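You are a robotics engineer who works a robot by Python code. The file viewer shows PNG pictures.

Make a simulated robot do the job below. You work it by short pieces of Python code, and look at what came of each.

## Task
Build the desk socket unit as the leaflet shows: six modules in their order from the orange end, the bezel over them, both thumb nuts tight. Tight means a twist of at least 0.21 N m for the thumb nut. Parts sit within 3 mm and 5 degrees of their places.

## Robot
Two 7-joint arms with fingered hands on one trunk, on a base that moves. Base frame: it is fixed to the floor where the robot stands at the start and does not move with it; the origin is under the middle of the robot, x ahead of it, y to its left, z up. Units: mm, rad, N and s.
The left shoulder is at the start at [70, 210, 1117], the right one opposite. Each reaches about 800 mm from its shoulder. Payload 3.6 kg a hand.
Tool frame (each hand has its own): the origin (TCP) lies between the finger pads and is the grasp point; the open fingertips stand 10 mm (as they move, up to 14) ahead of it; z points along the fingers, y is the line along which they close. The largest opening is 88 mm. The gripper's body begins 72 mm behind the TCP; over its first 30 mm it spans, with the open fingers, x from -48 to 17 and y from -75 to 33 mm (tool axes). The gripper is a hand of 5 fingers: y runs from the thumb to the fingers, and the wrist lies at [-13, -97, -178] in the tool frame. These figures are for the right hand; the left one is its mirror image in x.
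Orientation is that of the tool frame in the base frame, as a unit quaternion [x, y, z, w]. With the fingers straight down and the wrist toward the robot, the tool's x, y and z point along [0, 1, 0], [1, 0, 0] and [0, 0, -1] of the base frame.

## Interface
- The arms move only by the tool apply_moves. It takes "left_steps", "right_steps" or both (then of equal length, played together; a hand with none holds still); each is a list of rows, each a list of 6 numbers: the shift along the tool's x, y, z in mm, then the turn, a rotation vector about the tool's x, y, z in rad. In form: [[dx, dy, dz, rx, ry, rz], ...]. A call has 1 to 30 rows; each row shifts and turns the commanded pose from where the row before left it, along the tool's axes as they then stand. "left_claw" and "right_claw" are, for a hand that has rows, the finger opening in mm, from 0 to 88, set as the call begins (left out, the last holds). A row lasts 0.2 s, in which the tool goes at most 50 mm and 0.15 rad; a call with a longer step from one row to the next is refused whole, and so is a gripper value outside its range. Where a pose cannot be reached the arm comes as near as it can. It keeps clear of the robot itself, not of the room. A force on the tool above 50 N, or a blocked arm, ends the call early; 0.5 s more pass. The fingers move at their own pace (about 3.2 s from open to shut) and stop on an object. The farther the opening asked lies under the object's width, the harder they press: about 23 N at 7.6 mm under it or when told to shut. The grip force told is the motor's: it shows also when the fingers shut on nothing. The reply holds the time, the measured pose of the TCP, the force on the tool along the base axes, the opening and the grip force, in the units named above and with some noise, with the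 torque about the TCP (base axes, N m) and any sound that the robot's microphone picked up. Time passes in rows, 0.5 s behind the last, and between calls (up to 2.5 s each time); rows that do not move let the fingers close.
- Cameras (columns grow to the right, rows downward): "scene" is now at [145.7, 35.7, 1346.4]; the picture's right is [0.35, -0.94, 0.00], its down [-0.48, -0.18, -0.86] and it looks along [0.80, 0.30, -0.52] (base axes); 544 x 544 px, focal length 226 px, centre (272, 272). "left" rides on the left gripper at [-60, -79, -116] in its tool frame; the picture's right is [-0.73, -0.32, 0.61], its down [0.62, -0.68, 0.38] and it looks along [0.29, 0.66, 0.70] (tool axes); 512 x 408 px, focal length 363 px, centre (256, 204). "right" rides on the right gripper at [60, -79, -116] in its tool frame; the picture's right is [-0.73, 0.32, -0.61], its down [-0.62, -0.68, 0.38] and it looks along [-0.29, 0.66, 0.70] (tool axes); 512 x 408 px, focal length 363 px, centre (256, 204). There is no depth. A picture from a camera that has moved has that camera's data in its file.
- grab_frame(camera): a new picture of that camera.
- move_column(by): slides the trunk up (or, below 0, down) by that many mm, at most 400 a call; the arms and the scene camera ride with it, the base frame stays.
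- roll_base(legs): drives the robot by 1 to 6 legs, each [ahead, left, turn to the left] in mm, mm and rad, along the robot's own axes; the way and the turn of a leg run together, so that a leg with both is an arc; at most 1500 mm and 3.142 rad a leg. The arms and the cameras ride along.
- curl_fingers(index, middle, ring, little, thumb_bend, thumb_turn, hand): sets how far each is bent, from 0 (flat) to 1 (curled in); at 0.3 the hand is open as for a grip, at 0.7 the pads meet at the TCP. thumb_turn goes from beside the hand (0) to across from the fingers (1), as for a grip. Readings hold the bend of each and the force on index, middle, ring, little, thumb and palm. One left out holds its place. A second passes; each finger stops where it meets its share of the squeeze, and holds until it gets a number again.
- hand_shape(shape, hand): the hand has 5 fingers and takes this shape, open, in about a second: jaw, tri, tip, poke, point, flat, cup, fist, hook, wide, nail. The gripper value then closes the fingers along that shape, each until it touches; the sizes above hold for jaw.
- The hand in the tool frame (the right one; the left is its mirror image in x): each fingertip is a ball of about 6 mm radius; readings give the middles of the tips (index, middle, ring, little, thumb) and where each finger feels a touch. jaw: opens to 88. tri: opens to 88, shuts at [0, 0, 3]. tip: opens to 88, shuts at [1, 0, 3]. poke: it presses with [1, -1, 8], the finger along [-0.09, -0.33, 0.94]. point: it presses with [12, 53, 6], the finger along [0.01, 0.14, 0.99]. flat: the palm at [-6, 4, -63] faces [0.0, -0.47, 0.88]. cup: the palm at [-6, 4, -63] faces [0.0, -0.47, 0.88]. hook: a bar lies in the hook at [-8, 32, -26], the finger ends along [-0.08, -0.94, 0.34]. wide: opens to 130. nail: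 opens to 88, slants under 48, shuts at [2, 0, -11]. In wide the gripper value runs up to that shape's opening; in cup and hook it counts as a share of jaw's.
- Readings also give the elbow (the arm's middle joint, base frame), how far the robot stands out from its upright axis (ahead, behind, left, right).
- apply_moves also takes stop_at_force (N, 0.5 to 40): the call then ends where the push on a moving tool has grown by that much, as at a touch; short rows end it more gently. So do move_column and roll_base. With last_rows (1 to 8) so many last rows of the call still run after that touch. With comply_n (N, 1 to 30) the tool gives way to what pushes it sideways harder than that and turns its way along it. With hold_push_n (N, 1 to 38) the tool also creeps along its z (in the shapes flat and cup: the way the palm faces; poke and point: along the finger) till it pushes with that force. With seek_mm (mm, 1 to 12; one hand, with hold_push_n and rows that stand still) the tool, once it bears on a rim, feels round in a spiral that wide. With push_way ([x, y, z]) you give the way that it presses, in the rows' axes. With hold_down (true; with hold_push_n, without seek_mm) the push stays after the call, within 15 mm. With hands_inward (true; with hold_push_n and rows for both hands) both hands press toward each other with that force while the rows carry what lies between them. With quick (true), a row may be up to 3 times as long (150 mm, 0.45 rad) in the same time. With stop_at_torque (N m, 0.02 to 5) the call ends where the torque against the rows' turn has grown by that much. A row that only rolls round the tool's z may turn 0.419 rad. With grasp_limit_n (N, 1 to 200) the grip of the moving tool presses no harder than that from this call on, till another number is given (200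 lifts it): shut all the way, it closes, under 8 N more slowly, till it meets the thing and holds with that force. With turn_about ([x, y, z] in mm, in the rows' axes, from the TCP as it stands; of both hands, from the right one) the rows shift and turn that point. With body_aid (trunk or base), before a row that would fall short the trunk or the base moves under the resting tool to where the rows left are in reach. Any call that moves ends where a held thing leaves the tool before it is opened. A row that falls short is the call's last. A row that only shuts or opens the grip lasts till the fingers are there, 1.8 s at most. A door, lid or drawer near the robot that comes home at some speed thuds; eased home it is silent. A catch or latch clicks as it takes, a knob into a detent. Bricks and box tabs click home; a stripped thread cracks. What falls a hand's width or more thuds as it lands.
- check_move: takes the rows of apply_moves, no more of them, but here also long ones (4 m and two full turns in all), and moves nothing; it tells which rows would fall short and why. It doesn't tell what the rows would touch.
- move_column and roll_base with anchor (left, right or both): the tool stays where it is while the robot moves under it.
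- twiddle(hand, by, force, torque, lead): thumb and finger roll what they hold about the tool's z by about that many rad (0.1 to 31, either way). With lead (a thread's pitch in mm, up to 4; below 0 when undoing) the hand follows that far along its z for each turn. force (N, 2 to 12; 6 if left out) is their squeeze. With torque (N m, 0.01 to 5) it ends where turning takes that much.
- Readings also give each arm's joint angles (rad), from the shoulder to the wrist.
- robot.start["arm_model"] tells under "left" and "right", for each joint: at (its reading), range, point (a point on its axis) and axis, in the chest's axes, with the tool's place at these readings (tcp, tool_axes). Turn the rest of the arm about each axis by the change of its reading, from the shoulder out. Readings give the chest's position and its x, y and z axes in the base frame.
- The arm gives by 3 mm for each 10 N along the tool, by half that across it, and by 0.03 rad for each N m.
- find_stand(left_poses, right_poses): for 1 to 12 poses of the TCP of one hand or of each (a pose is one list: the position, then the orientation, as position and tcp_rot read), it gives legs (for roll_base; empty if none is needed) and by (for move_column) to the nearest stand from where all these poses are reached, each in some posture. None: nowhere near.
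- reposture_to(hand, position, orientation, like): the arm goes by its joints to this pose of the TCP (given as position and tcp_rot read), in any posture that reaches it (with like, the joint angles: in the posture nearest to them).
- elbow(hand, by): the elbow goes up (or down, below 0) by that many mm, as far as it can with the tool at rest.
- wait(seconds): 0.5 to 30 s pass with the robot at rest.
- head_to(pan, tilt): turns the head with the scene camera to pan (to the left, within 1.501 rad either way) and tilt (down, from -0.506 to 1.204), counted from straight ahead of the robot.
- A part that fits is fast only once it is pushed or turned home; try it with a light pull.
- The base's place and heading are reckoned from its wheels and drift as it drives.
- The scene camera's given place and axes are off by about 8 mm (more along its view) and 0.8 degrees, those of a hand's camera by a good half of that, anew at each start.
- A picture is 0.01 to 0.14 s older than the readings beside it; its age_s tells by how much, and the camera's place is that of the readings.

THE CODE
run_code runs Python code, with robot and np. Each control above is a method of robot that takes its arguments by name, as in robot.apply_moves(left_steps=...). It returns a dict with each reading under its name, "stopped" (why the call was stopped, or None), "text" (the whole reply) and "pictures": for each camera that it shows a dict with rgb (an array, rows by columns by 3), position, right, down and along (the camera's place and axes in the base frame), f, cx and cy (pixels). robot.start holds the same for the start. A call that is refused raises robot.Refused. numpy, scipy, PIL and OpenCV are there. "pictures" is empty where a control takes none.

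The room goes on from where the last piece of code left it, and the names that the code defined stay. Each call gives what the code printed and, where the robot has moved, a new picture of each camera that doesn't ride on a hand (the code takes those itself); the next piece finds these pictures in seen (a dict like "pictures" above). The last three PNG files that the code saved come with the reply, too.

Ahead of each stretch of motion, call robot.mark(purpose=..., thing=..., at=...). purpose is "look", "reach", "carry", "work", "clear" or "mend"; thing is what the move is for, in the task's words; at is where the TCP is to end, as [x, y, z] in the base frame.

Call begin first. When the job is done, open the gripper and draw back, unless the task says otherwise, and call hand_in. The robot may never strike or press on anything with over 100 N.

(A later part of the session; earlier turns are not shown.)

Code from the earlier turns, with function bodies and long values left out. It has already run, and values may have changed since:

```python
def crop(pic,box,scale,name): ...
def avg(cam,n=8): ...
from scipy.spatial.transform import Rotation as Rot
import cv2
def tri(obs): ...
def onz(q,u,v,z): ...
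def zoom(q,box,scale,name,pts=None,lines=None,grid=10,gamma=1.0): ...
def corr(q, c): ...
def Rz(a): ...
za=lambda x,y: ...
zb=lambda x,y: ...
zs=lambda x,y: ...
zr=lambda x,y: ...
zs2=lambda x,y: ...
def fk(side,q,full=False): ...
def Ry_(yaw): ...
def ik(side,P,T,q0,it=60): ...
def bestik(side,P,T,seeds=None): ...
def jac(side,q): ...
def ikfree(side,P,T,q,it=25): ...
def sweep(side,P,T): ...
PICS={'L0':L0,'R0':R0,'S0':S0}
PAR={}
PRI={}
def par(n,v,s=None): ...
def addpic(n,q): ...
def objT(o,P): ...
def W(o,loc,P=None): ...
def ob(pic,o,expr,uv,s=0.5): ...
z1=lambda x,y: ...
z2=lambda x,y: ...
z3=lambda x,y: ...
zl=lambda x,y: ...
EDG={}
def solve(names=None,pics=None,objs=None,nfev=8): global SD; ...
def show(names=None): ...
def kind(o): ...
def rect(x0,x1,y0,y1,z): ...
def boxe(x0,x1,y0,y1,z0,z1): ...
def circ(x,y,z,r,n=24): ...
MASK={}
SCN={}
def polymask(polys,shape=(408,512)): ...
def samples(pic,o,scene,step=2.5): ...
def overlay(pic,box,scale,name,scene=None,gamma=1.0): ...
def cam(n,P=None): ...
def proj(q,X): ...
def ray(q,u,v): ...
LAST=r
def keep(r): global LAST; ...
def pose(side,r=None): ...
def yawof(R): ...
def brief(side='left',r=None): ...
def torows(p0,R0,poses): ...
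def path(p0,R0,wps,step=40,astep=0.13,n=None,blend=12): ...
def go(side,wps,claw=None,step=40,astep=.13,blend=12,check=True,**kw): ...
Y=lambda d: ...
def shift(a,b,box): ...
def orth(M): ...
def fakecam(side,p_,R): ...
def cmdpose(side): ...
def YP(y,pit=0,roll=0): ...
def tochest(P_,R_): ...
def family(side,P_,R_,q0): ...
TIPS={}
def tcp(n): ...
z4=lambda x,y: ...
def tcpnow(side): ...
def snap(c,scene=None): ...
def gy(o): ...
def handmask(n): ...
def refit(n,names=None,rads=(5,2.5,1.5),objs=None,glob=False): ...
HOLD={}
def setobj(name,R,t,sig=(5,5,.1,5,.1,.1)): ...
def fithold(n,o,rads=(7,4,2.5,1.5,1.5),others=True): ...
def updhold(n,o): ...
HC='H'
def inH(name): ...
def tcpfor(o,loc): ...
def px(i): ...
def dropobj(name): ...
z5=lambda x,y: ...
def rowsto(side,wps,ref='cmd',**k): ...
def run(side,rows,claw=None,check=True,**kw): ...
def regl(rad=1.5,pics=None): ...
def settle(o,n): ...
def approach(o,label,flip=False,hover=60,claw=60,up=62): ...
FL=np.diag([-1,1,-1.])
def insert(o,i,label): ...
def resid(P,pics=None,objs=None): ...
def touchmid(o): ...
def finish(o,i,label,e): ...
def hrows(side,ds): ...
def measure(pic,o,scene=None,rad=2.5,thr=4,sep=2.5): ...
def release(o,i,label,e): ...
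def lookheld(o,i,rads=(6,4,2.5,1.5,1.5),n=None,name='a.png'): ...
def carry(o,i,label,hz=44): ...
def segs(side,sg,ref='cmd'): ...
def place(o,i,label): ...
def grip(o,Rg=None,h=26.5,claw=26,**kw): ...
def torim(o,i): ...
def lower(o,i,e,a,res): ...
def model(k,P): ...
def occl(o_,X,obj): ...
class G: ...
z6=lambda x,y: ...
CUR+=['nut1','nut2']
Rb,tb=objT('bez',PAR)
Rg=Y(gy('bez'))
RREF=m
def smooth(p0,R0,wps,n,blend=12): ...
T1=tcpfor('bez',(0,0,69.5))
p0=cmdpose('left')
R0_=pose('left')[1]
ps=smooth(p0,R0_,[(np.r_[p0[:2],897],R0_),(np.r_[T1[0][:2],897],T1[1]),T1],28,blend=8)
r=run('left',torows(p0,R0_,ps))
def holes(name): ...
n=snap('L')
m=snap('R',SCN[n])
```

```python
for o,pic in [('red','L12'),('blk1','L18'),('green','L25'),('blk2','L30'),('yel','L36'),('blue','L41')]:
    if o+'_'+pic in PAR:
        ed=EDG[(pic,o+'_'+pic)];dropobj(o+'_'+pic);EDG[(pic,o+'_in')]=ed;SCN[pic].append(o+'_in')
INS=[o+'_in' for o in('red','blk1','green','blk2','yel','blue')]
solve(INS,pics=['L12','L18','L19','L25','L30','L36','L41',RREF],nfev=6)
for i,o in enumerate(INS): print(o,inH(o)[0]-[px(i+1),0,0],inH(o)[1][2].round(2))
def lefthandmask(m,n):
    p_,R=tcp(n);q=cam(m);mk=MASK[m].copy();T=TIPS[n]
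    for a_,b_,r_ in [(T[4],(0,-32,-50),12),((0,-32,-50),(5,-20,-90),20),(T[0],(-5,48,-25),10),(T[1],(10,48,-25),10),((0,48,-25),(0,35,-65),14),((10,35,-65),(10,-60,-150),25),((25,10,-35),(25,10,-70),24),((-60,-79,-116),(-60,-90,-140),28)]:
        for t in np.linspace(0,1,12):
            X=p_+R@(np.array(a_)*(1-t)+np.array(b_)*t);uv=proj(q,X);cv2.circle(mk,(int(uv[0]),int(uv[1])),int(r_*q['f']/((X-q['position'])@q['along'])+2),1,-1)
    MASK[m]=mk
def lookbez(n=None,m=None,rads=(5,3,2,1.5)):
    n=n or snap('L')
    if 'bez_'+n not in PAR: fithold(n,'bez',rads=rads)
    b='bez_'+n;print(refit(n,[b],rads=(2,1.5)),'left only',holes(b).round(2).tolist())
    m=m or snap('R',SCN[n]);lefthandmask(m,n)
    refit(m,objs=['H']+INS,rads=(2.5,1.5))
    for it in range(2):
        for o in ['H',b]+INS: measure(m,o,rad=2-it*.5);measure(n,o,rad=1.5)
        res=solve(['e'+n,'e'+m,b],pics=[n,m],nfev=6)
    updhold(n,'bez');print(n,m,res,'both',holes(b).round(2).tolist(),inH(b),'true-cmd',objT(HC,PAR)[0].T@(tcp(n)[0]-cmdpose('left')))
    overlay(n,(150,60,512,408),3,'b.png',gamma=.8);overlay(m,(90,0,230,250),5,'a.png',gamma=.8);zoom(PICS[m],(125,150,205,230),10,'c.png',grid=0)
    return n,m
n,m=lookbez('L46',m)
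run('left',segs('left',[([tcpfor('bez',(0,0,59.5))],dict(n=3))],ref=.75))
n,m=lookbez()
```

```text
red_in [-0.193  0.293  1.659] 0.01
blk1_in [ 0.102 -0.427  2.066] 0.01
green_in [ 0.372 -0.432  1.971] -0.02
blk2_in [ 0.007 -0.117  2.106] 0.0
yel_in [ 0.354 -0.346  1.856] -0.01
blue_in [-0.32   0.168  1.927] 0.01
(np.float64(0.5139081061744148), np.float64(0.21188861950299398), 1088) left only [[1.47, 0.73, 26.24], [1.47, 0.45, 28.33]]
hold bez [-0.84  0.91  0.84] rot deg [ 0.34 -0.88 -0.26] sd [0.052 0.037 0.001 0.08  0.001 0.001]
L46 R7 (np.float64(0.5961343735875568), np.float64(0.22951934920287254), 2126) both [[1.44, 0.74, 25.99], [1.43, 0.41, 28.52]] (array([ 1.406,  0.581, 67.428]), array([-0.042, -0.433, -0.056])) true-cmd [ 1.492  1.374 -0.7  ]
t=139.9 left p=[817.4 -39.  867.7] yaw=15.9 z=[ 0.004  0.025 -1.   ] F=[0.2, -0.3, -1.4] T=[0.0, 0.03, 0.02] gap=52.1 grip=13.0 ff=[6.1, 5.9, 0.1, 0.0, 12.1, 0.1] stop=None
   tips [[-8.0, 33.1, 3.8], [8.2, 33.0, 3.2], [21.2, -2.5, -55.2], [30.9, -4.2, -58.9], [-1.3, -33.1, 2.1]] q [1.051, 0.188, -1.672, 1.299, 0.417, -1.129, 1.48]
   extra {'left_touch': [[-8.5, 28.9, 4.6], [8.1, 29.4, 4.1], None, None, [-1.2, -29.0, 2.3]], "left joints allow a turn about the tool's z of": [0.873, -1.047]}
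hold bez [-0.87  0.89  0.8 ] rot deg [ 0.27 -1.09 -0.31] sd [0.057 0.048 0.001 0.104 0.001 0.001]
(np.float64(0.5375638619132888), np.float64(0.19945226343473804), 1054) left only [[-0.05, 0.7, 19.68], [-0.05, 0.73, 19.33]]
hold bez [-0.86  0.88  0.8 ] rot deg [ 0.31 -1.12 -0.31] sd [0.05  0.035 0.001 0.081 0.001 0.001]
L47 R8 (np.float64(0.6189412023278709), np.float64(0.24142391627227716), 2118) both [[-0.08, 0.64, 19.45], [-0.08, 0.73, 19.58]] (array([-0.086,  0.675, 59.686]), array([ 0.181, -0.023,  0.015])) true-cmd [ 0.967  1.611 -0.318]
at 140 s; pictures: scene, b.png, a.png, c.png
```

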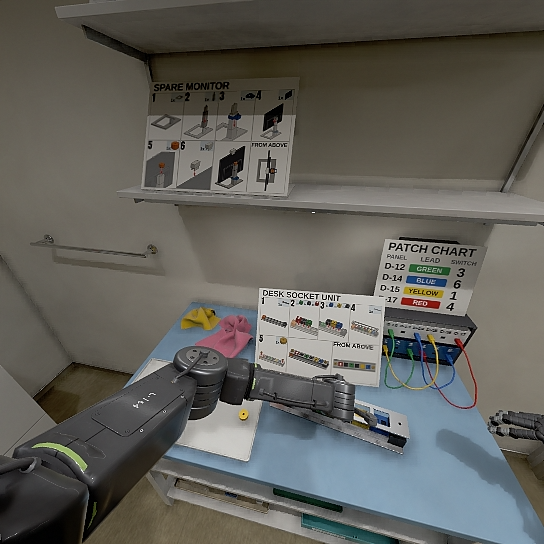

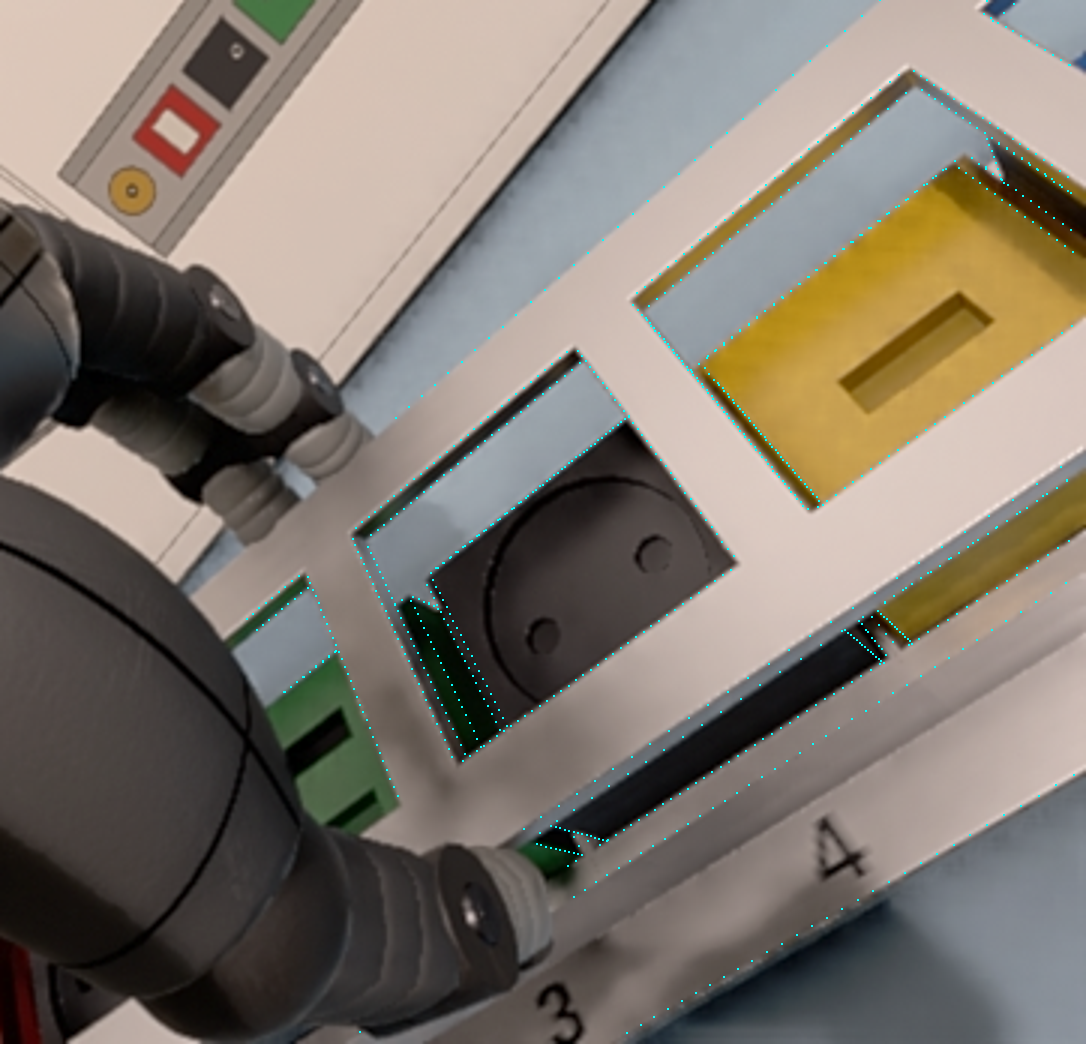

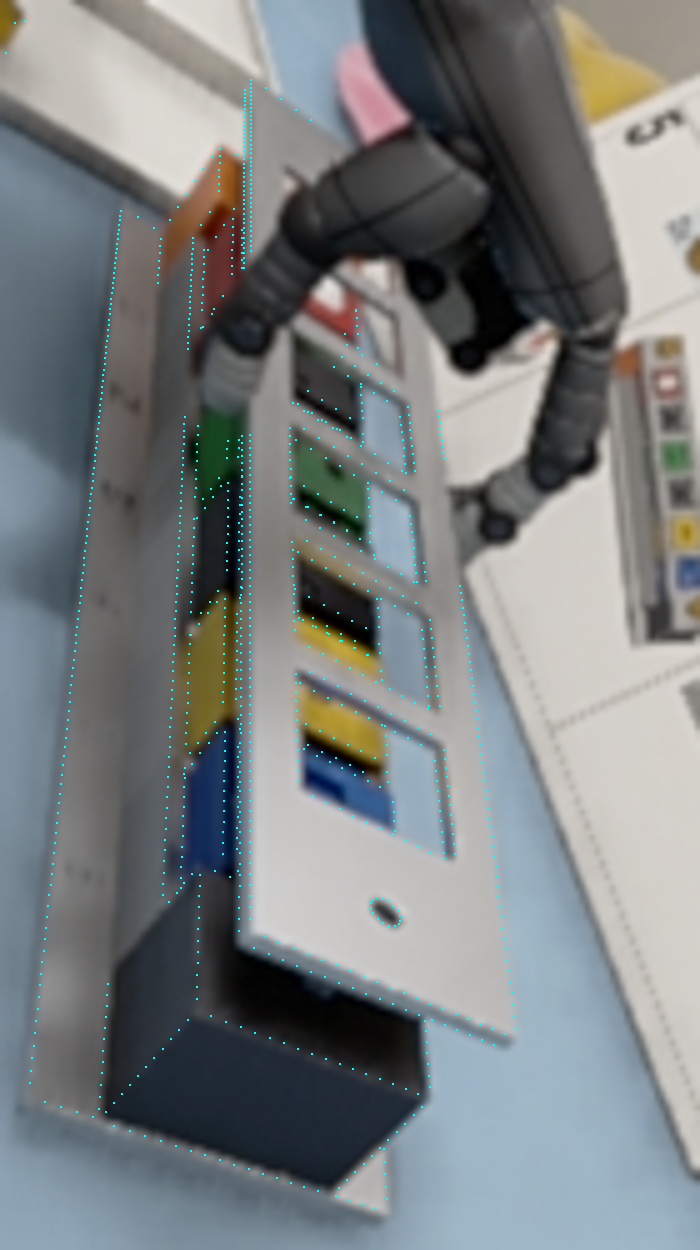

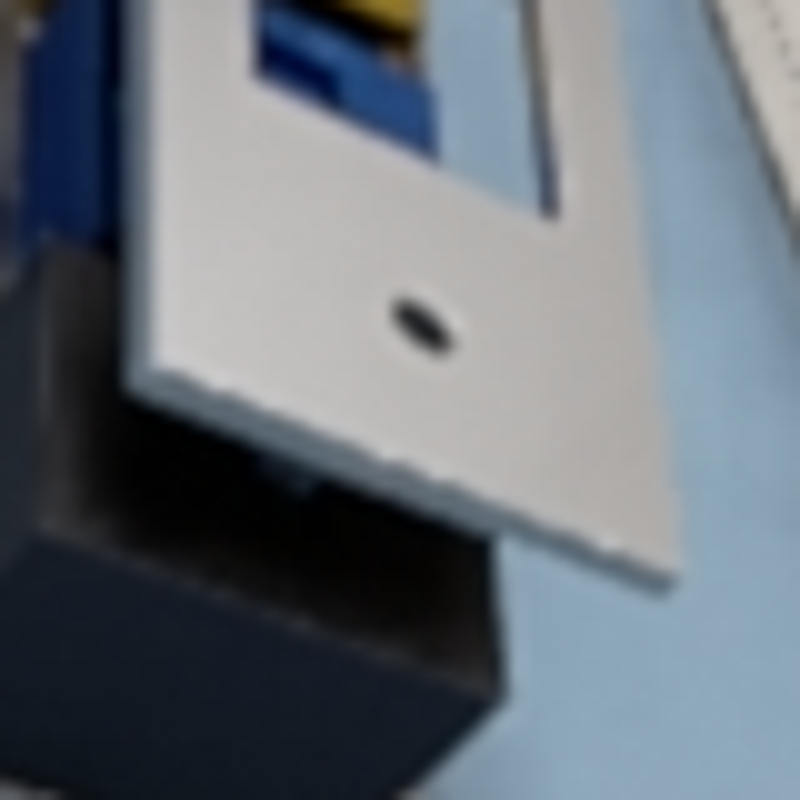

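```python
run('left',hrows('left',[(0,-.6,-1.5),(0,0,-2.5),(0,0,-3),(0,0,-3.5)]),stop_at_force=3)
n,m=lookbez()
```

```text
t=141.3 left p=[813.4 -38.6 856.7] yaw=15.9 z=[ 0.004  0.022 -1.   ] F=[-0.5, 0.0, -1.4] T=[-0.01, 0.0, 0.02] gap=43.1 grip=7.1 ff=[8.2, 2.8, 0.1, 0.0, 11.5, 0.0] stop=None
   tips [[-7.7, 29.9, 2.6], [9.0, 23.3, 1.5], [21.2, -2.5, -55.2], [30.9, -4.2, -58.9], [-0.1, -29.9, 1.9]] q [1.03, 0.185, -1.677, 1.283, 0.398, -1.114, 1.491]
   extra {'left_touch': [[-8.1, 30.6, -9.7], [7.6, 30.8, -8.9], None, None, [-0.1, -26.6, 2.5]], "left joints allow a turn about the tool's z of": [0.873, -1.047]}
hold bez [-0.26 -1.39 -2.47] rot deg [ 3.85  0.33 -0.86] sd [0.087 0.054 0.001 0.131 0.002 0.002]
(np.float64(1.0236662602542843), np.float64(0.34189403242161165), 613) left only [[-1.64, -6.82, 16.98], [-1.76, -3.92, 8.63]]
hold bez [-0.27 -1.57 -2.79] rot deg [ 4.28  0.33 -0.93] sd [0.078 0.047 0.001 0.111 0.001 0.002]
L48 R9 (np.float64(1.0328340290694995), np.float64(0.38169581744793235), 1321) both [[-1.65, -6.98, 16.91], [-1.75, -3.99, 9.03]] (array([-1.615, -5.234, 53.133]), array([-3.828,  1.335,  0.558])) true-cmd [-0.193 -1.141 -0.067]
at 141 s; pictures: scene, b.png, a.png, c.png
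```

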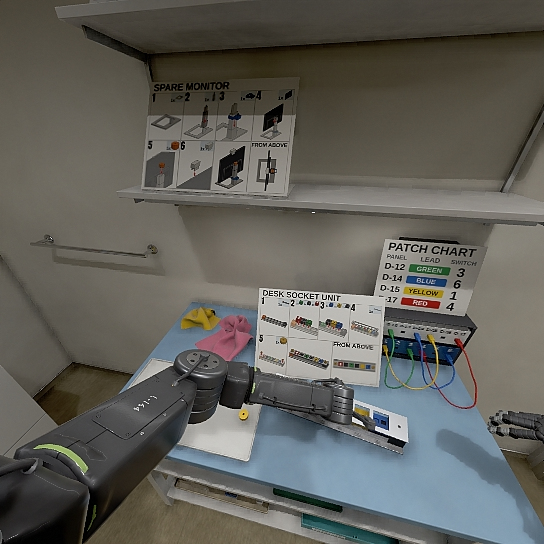

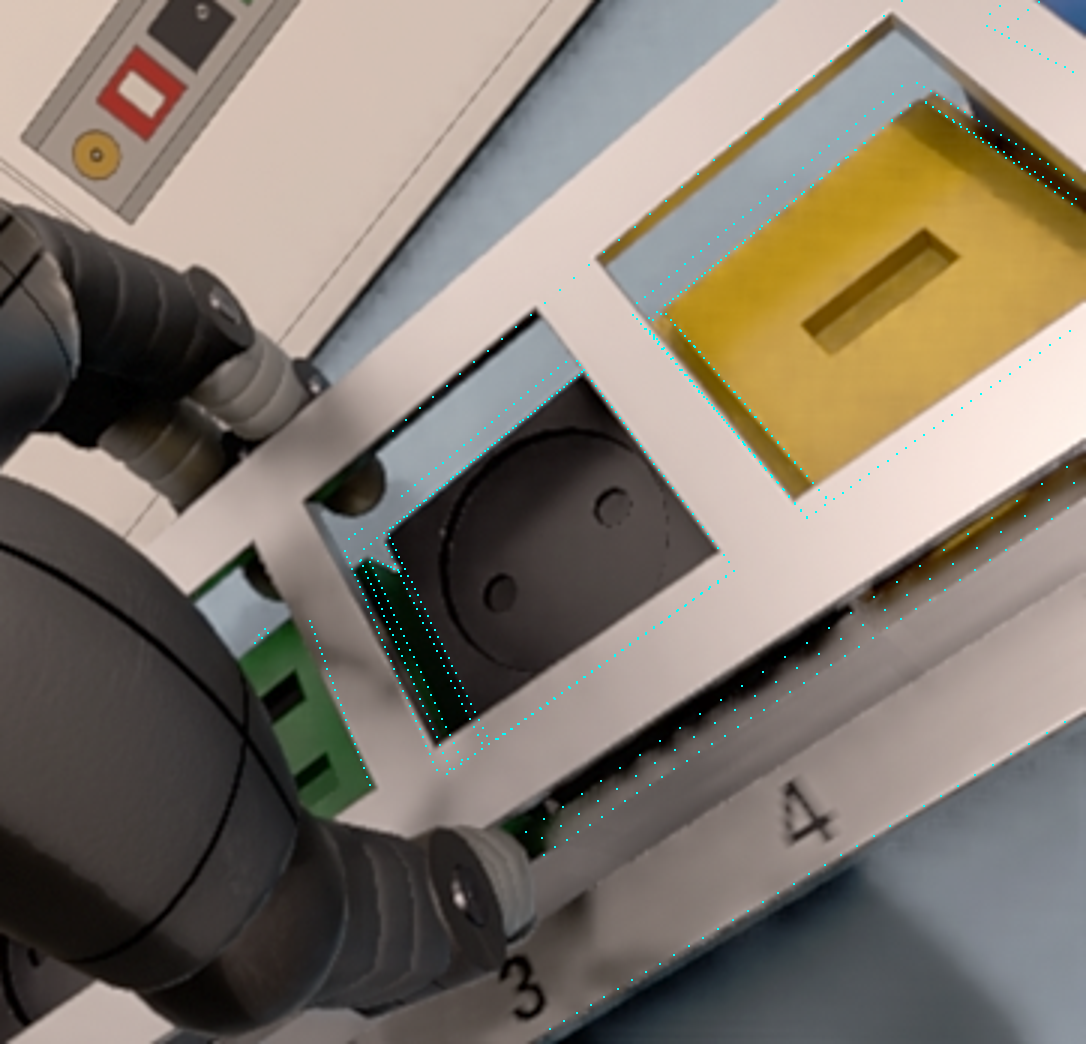

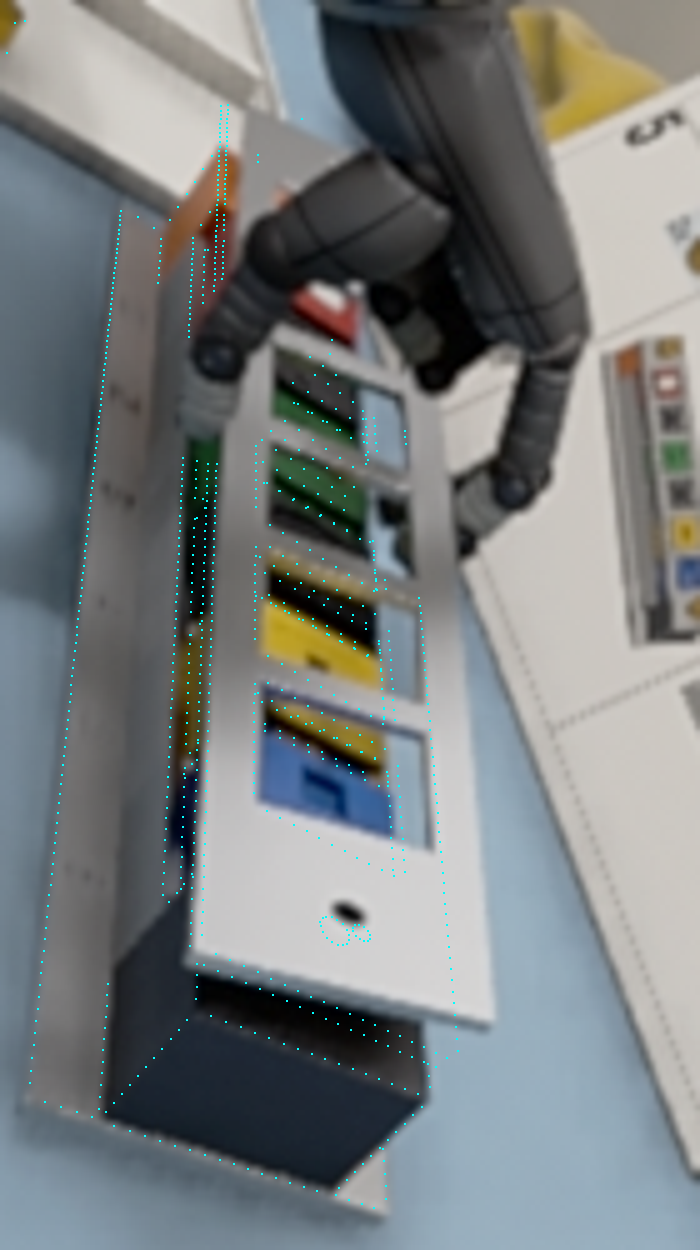

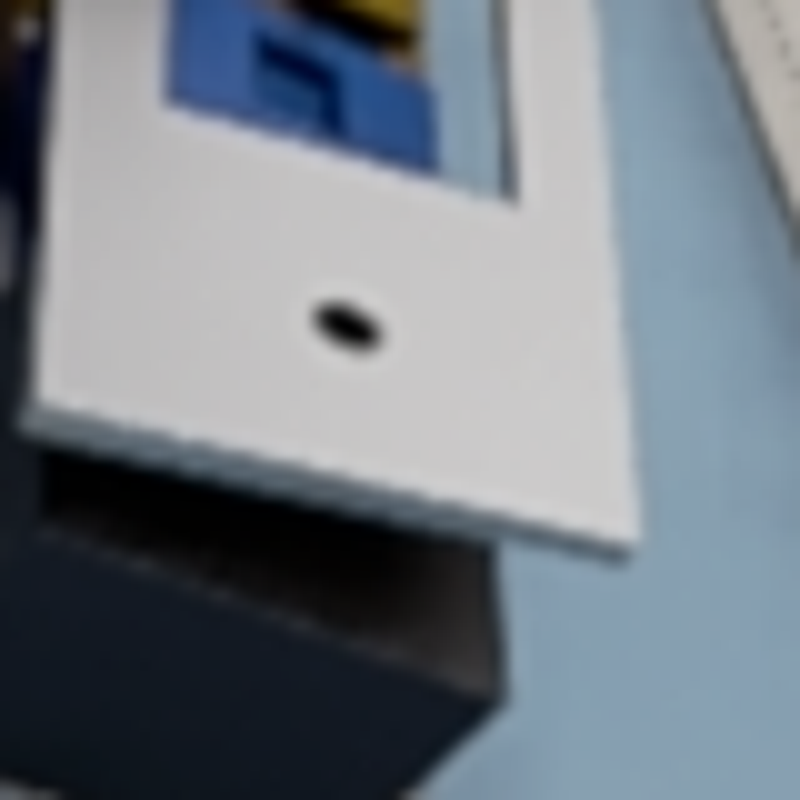

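```python
b='bez_L48'
for k in [k for k in EDG if k[1]==b]: del EDG[k]
for e_,x,y in [('.5*P-wx/2,wy/2,0',303,499),('.5*P+wx/2,wy/2,0',538,308),('.5*P+wx/2,-wy/2,0',720,551),('.5*P-wx/2,-wy/2,0',436,746),('1.5*P-wx/2,wy/2,0',595,259),('1.5*P+wx/2,wy/2,0',893,13),('1.5*P-wx/2,-wy/2,0',795,499)]: ob('L48',b,e_,z6(x,y))
z7=lambda x,y:(90+x/5,y/5)
for e_,x,y in [('xs,0,0',347,912),('Lz/2,-Wz/2,0',190,953),('Lz/2,Wz/2,0',497,1020)]: ob('R9',b,e_,z7(x,y))
PRI[b]=(PAR[b].copy(),np.array([10,10,.3,10,.3,.3]));solve([b],pics=['L48','R9'],nfev=12)
n,m=lookbez('L48','R9');print(LAST['left_touch'],LAST['left_fingertips'])
for k in ('L46','L47','L48'): print(k,objT('H',PAR)[0].T@(tcp(k)[0]-objT('H',PAR)[1]))
```

```text
(np.float64(0.5958990672800798), np.float64(0.23819391366325304), 882) left only [[-1.02, 3.89, 16.91], [-1.12, -4.17, 15.45]]
hold bez [-0.67  2.61 -5.98] rot deg [-12.37  -0.85   0.81] sd [0.055 0.035 0.001 0.074 0.001 0.002]
L48 R9 (np.float64(0.6675347329537537), np.float64(0.2675332929573157), 1721) both [[-1.0, 3.54, 17.19], [-1.09, -3.96, 15.31]] (array([-1.04 , -1.026, 56.331]), array([12.777,  0.179, -1.317])) true-cmd [-0.108 -1.092 -0.083]
[[-8.1, 30.6, -9.7], [7.6, 30.8, -8.9], None, None, [-0.1, -26.6, 2.5]] [[-7.7, 29.9, 2.6], [9.0, 23.3, 1.5], [21.2, -2.5, -55.2], [30.9, -4.2, -58.9], [-0.1, -29.9, 1.9]]
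L46 [ 0.566 -0.334 68.27 ]
L47 [-0.935 -0.211 60.493]
L48 [-1.835 -3.588 50.348]
at 141 s; pictures: scene, b.png, a.png, c.png
```

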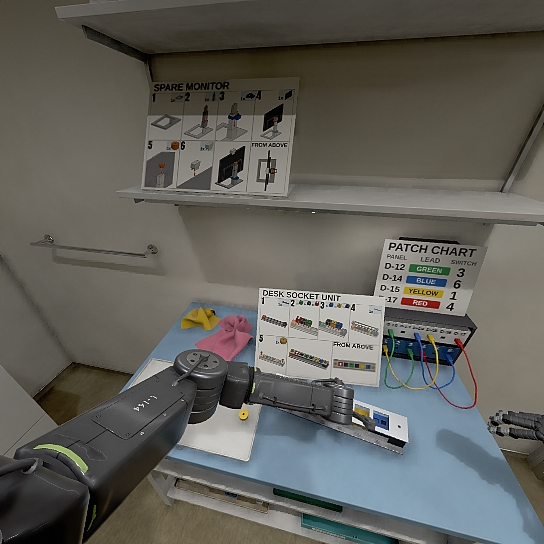

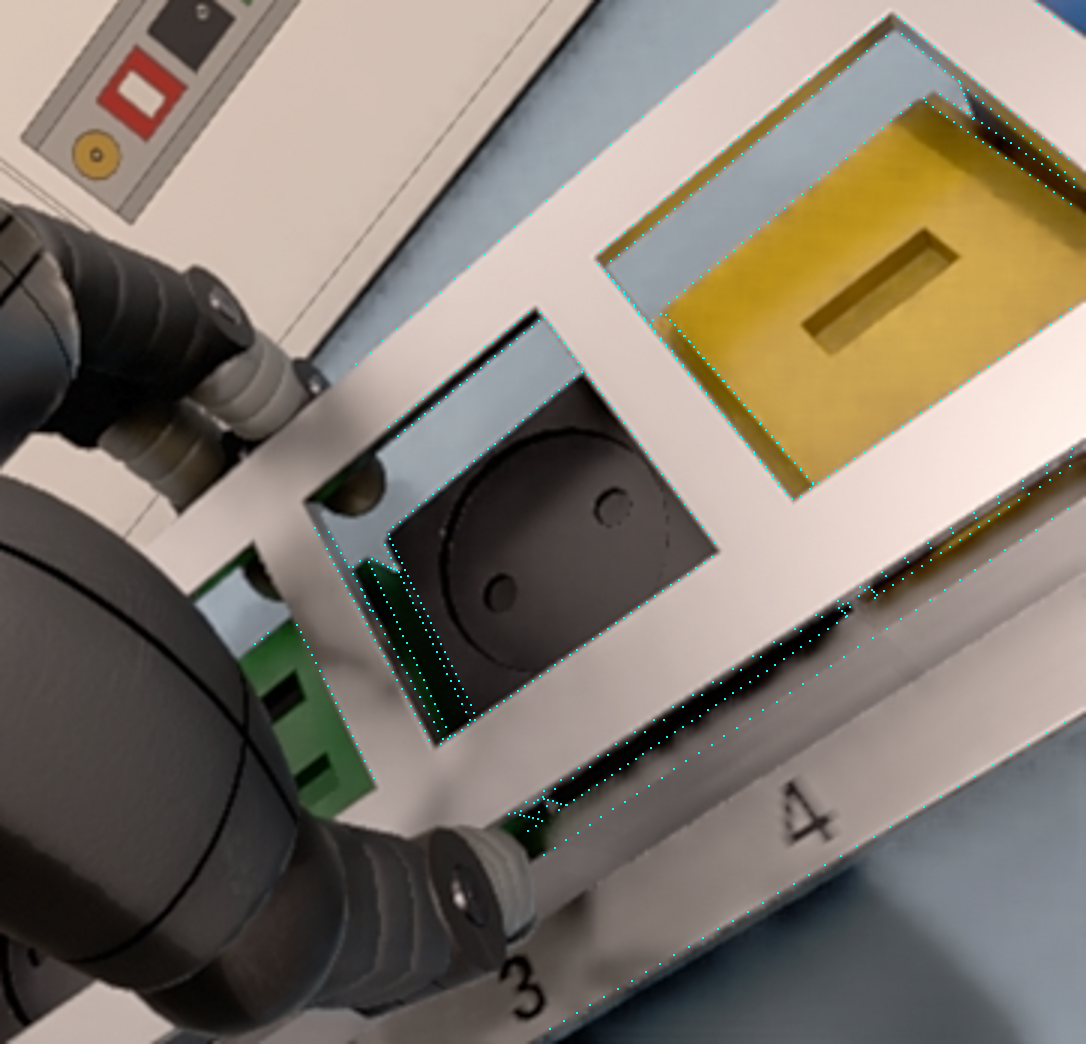

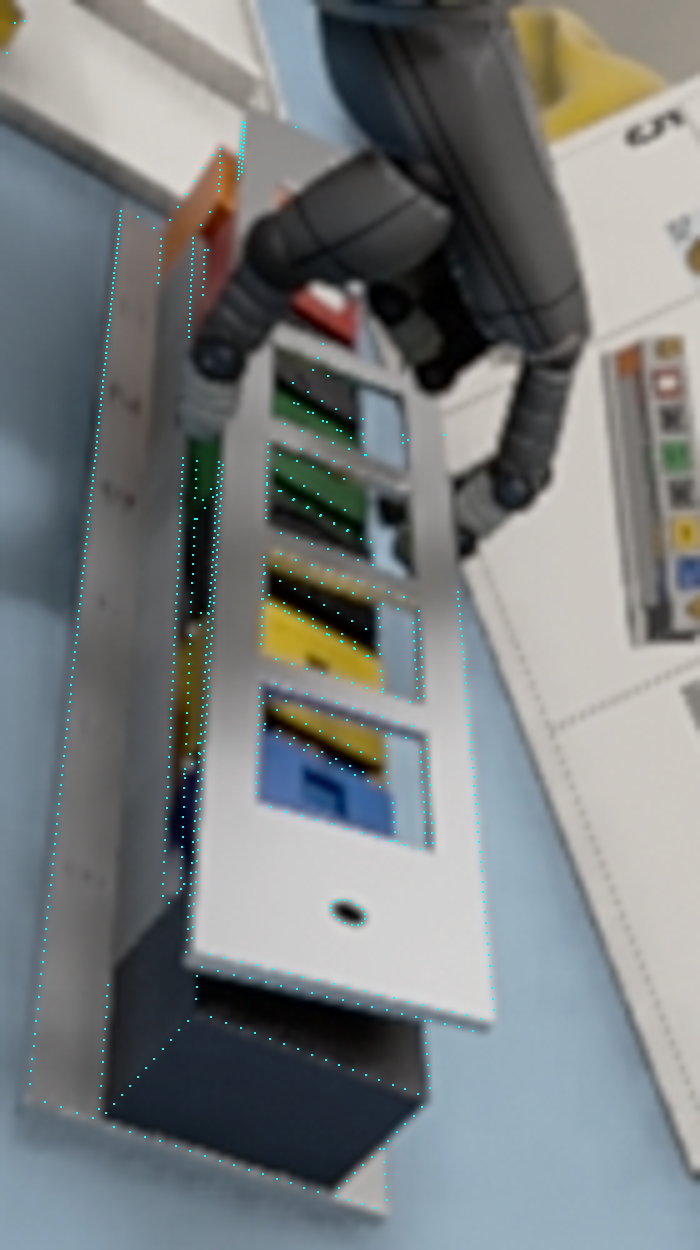

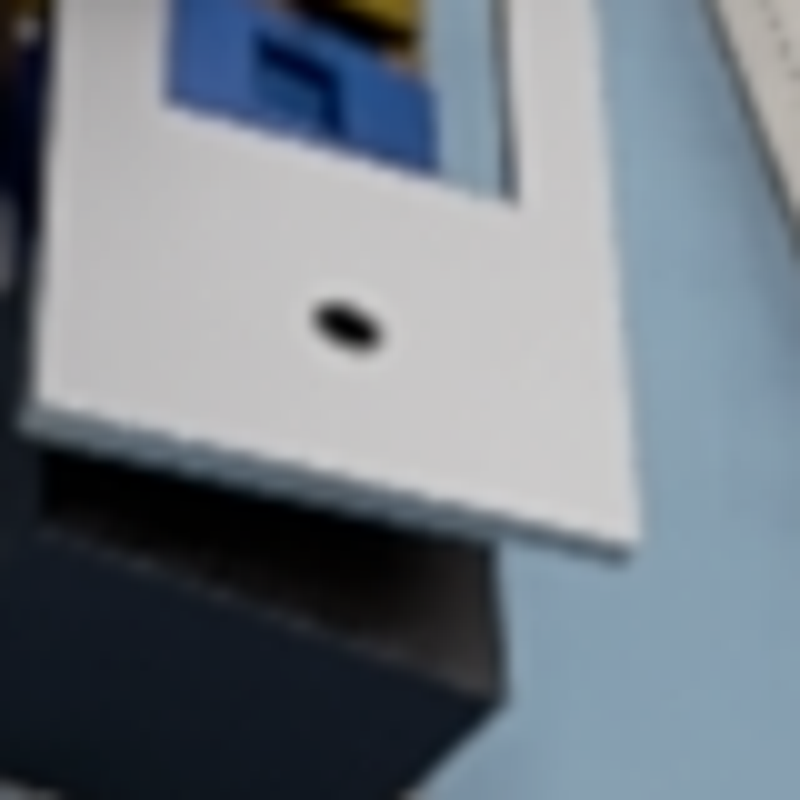

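```python
def bezrows(n,targets,gain=1.0):
    h=holes('bez_'+n);Rh,th=objT(HC,PAR);p0,R0=tcp(n);c=W('bez_'+n,(0,0,-3.7));ps=[]
    for t in targets:
        d=(np.array(t,float)-h)*gain;L=2*PAR['xs'][0];dR=Rh@Rot.from_rotvec([0,-(d[1,2]-d[0,2])/L,(d[1,1]-d[0,1])/L]).as_matrix()@Rh.T
        ps.append((c+dR@(p0-c)+Rh@d.mean(0),dR@R0))
    return torows(p0,R0,ps)
robot.mark(purpose='mend',thing='bezel, which met the stud tips',at=W('H',(0,-2,48)).round(0).tolist())
run('left',bezrows(n,[[(-.8,2.5,18.2),(-.8,-3.5,17.2)],[(0,-1,18),(0,-1,18)]])+[[0]*6]*2)
n,m=lookbez()
```

```text
t=142.6 left p=[813.9 -40.1 859.2] yaw=16.9 z=[ 0.007  0.012 -1.   ] F=[0.2, -0.2, -1.3] T=[0.02, 0.0, -0.02] gap=44.5 grip=6.6 ff=[5.8, 1.1, 0.0, 0.0, 7.2, 0.0] stop=None
   tips [[-8.0, 30.9, 2.9], [6.6, 24.6, 3.1], [21.2, -2.5, -55.2], [30.9, -4.2, -58.9], [-0.1, -29.9, 1.9]] q [1.028, 0.183, -1.669, 1.285, 0.393, -1.124, 1.506]
   extra {'left_mean force': [-0.08, -0.31, -1.29], 'left_touch': [[-7.5, 32.6, -7.8], [7.1, 32.4, -8.8], None, None, [-1.3, -25.2, 1.9]], 'right_mean force': [0.01, 0.39, 0.06], "left joints allow a turn about the tool's z of": [0.873, -1.047]}
hold bez [-1.25  3.16 -6.31] rot deg [-17.95   0.94   1.34] sd [0.071 0.051 0.001 0.115 0.002 0.003]
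(np.float64(0.695982860444767), np.float64(0.2406217080615149), 767) left only [[0.85, 2.36, 23.17], [0.7, -0.44, 13.45]]
hold bez [-1.26  3.09 -6.38] rot deg [-18.17   1.22   1.2 ] sd [0.062 0.045 0.001 0.099 0.001 0.003]
L49 R10 (np.float64(0.9254746205145031), np.float64(0.34394494141241344), 1595) both [[0.88, 1.65, 24.04], [0.68, 0.18, 12.67]] (array([ 0.895, -0.276, 58.327]), array([18.744,  1.891, -0.57 ])) true-cmd [ 0.25  -0.14  -0.184]
at 143 s; pictures: scene, b.png, a.png, c.png
```

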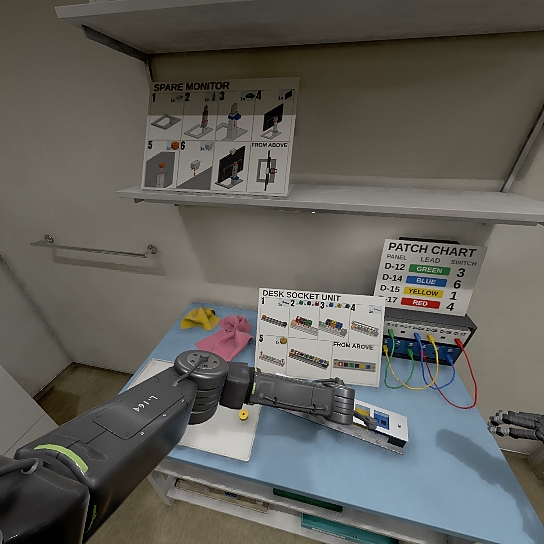

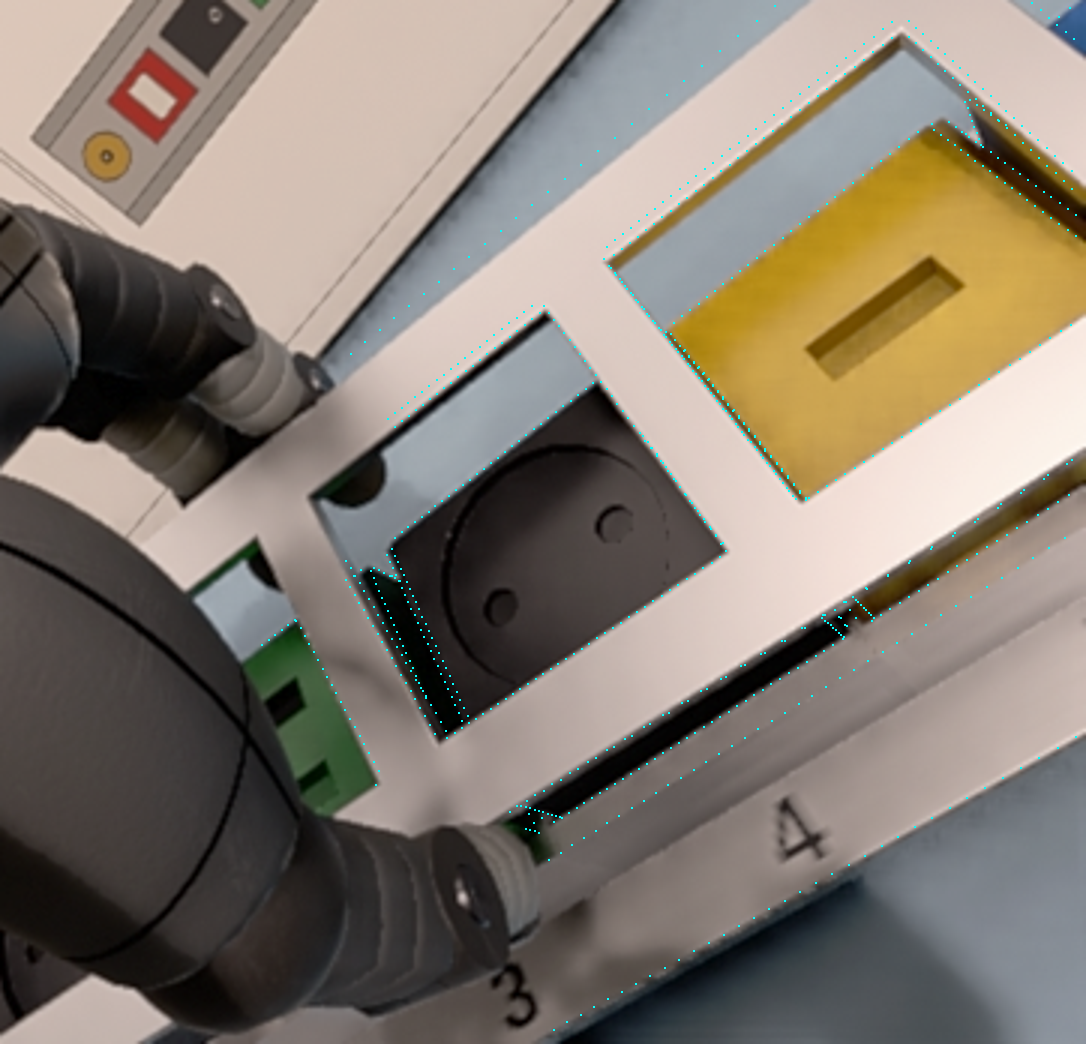

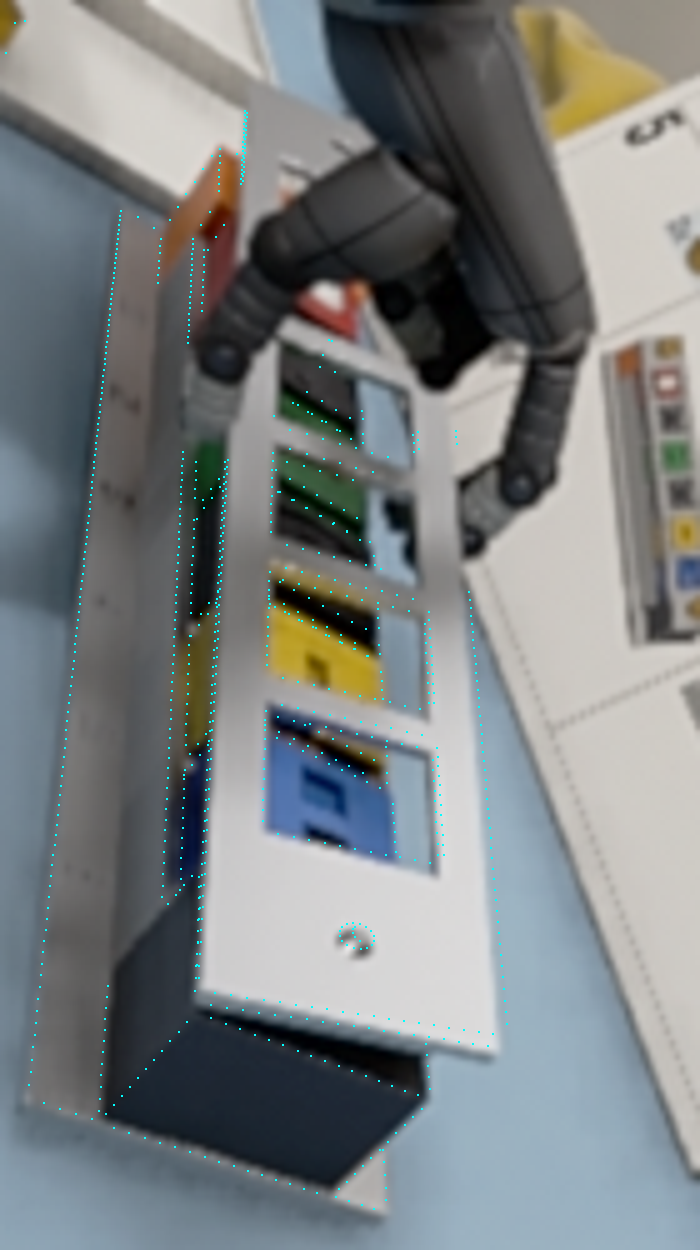

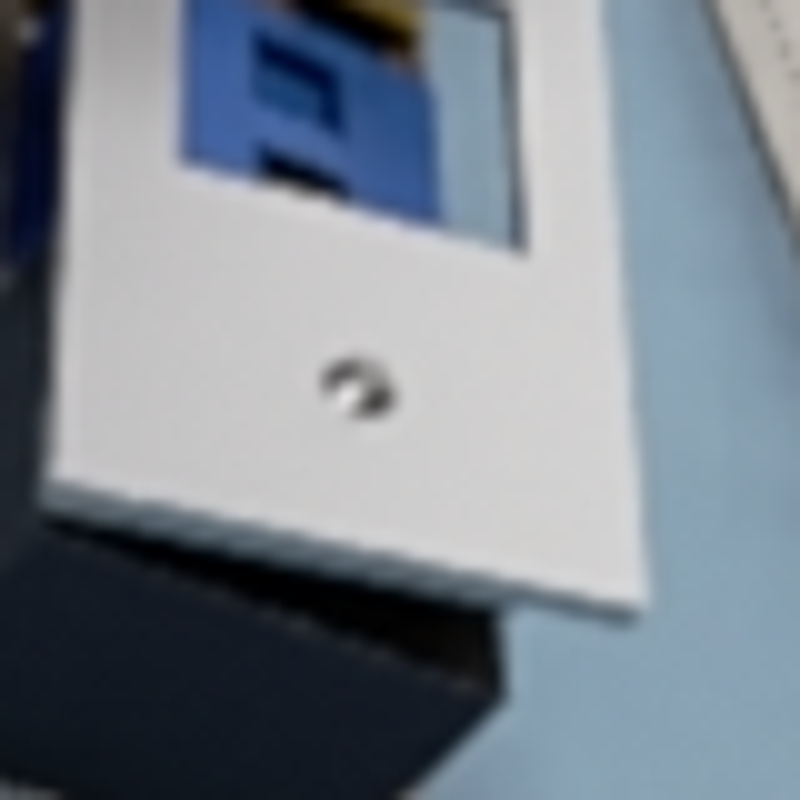

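```python
WC=['.5*P-wx/2,wy/2,0','.5*P+wx/2,wy/2,0','.5*P+wx/2,-wy/2,0','.5*P-wx/2,-wy/2,0','1.5*P-wx/2,wy/2,0','1.5*P+wx/2,wy/2,0','1.5*P-wx/2,-wy/2,0'];RC=['xs,0,0','Lz/2,-Wz/2,0','Lz/2,Wz/2,0']
def manbez(n,m,lp,rp):
    b='bez_'+n
    for k in [k for k in EDG if k[1]==b]: del EDG[k]
    for e_,xy in zip(WC,lp):
        if xy: ob(n,b,e_,z6(*xy))
    for e_,xy in zip(RC,rp):
        if xy: ob(m,b,e_,z7(*xy))
    PRI[b]=(PAR[b].copy(),np.array([10,10,.3,10,.3,.3]));solve([b],pics=[n,m],nfev=12);return lookbez(n,m)
n,m=manbez('L49','R10',[(307,497),(548,312),(728,550),(440,743),(606,264),(902,33),(803,501)],[(353,942),(200,986),(499,1048)])
```

```text
(np.float64(0.49208469924892034), np.float64(0.213009333701204), 918) left only [[0.77, 0.4, 24.46], [0.49, 0.58, 10.58]]
hold bez [-1.19  2.96 -5.73] rot deg [-12.35   1.83   0.83] sd [0.056 0.035 0.001 0.082 0.001 0.002]
L49 R10 (np.float64(0.6602771667532991), np.float64(0.25899096261900706), 1801) both [[0.82, 0.17, 24.87], [0.5, 0.69, 10.42]] (array([ 0.819, -0.398, 57.718]), array([12.939,  2.479, -0.192])) true-cmd [ 0.252 -0.141 -0.146]
at 143 s; pictures: scene, b.png, a.png, c.png
```

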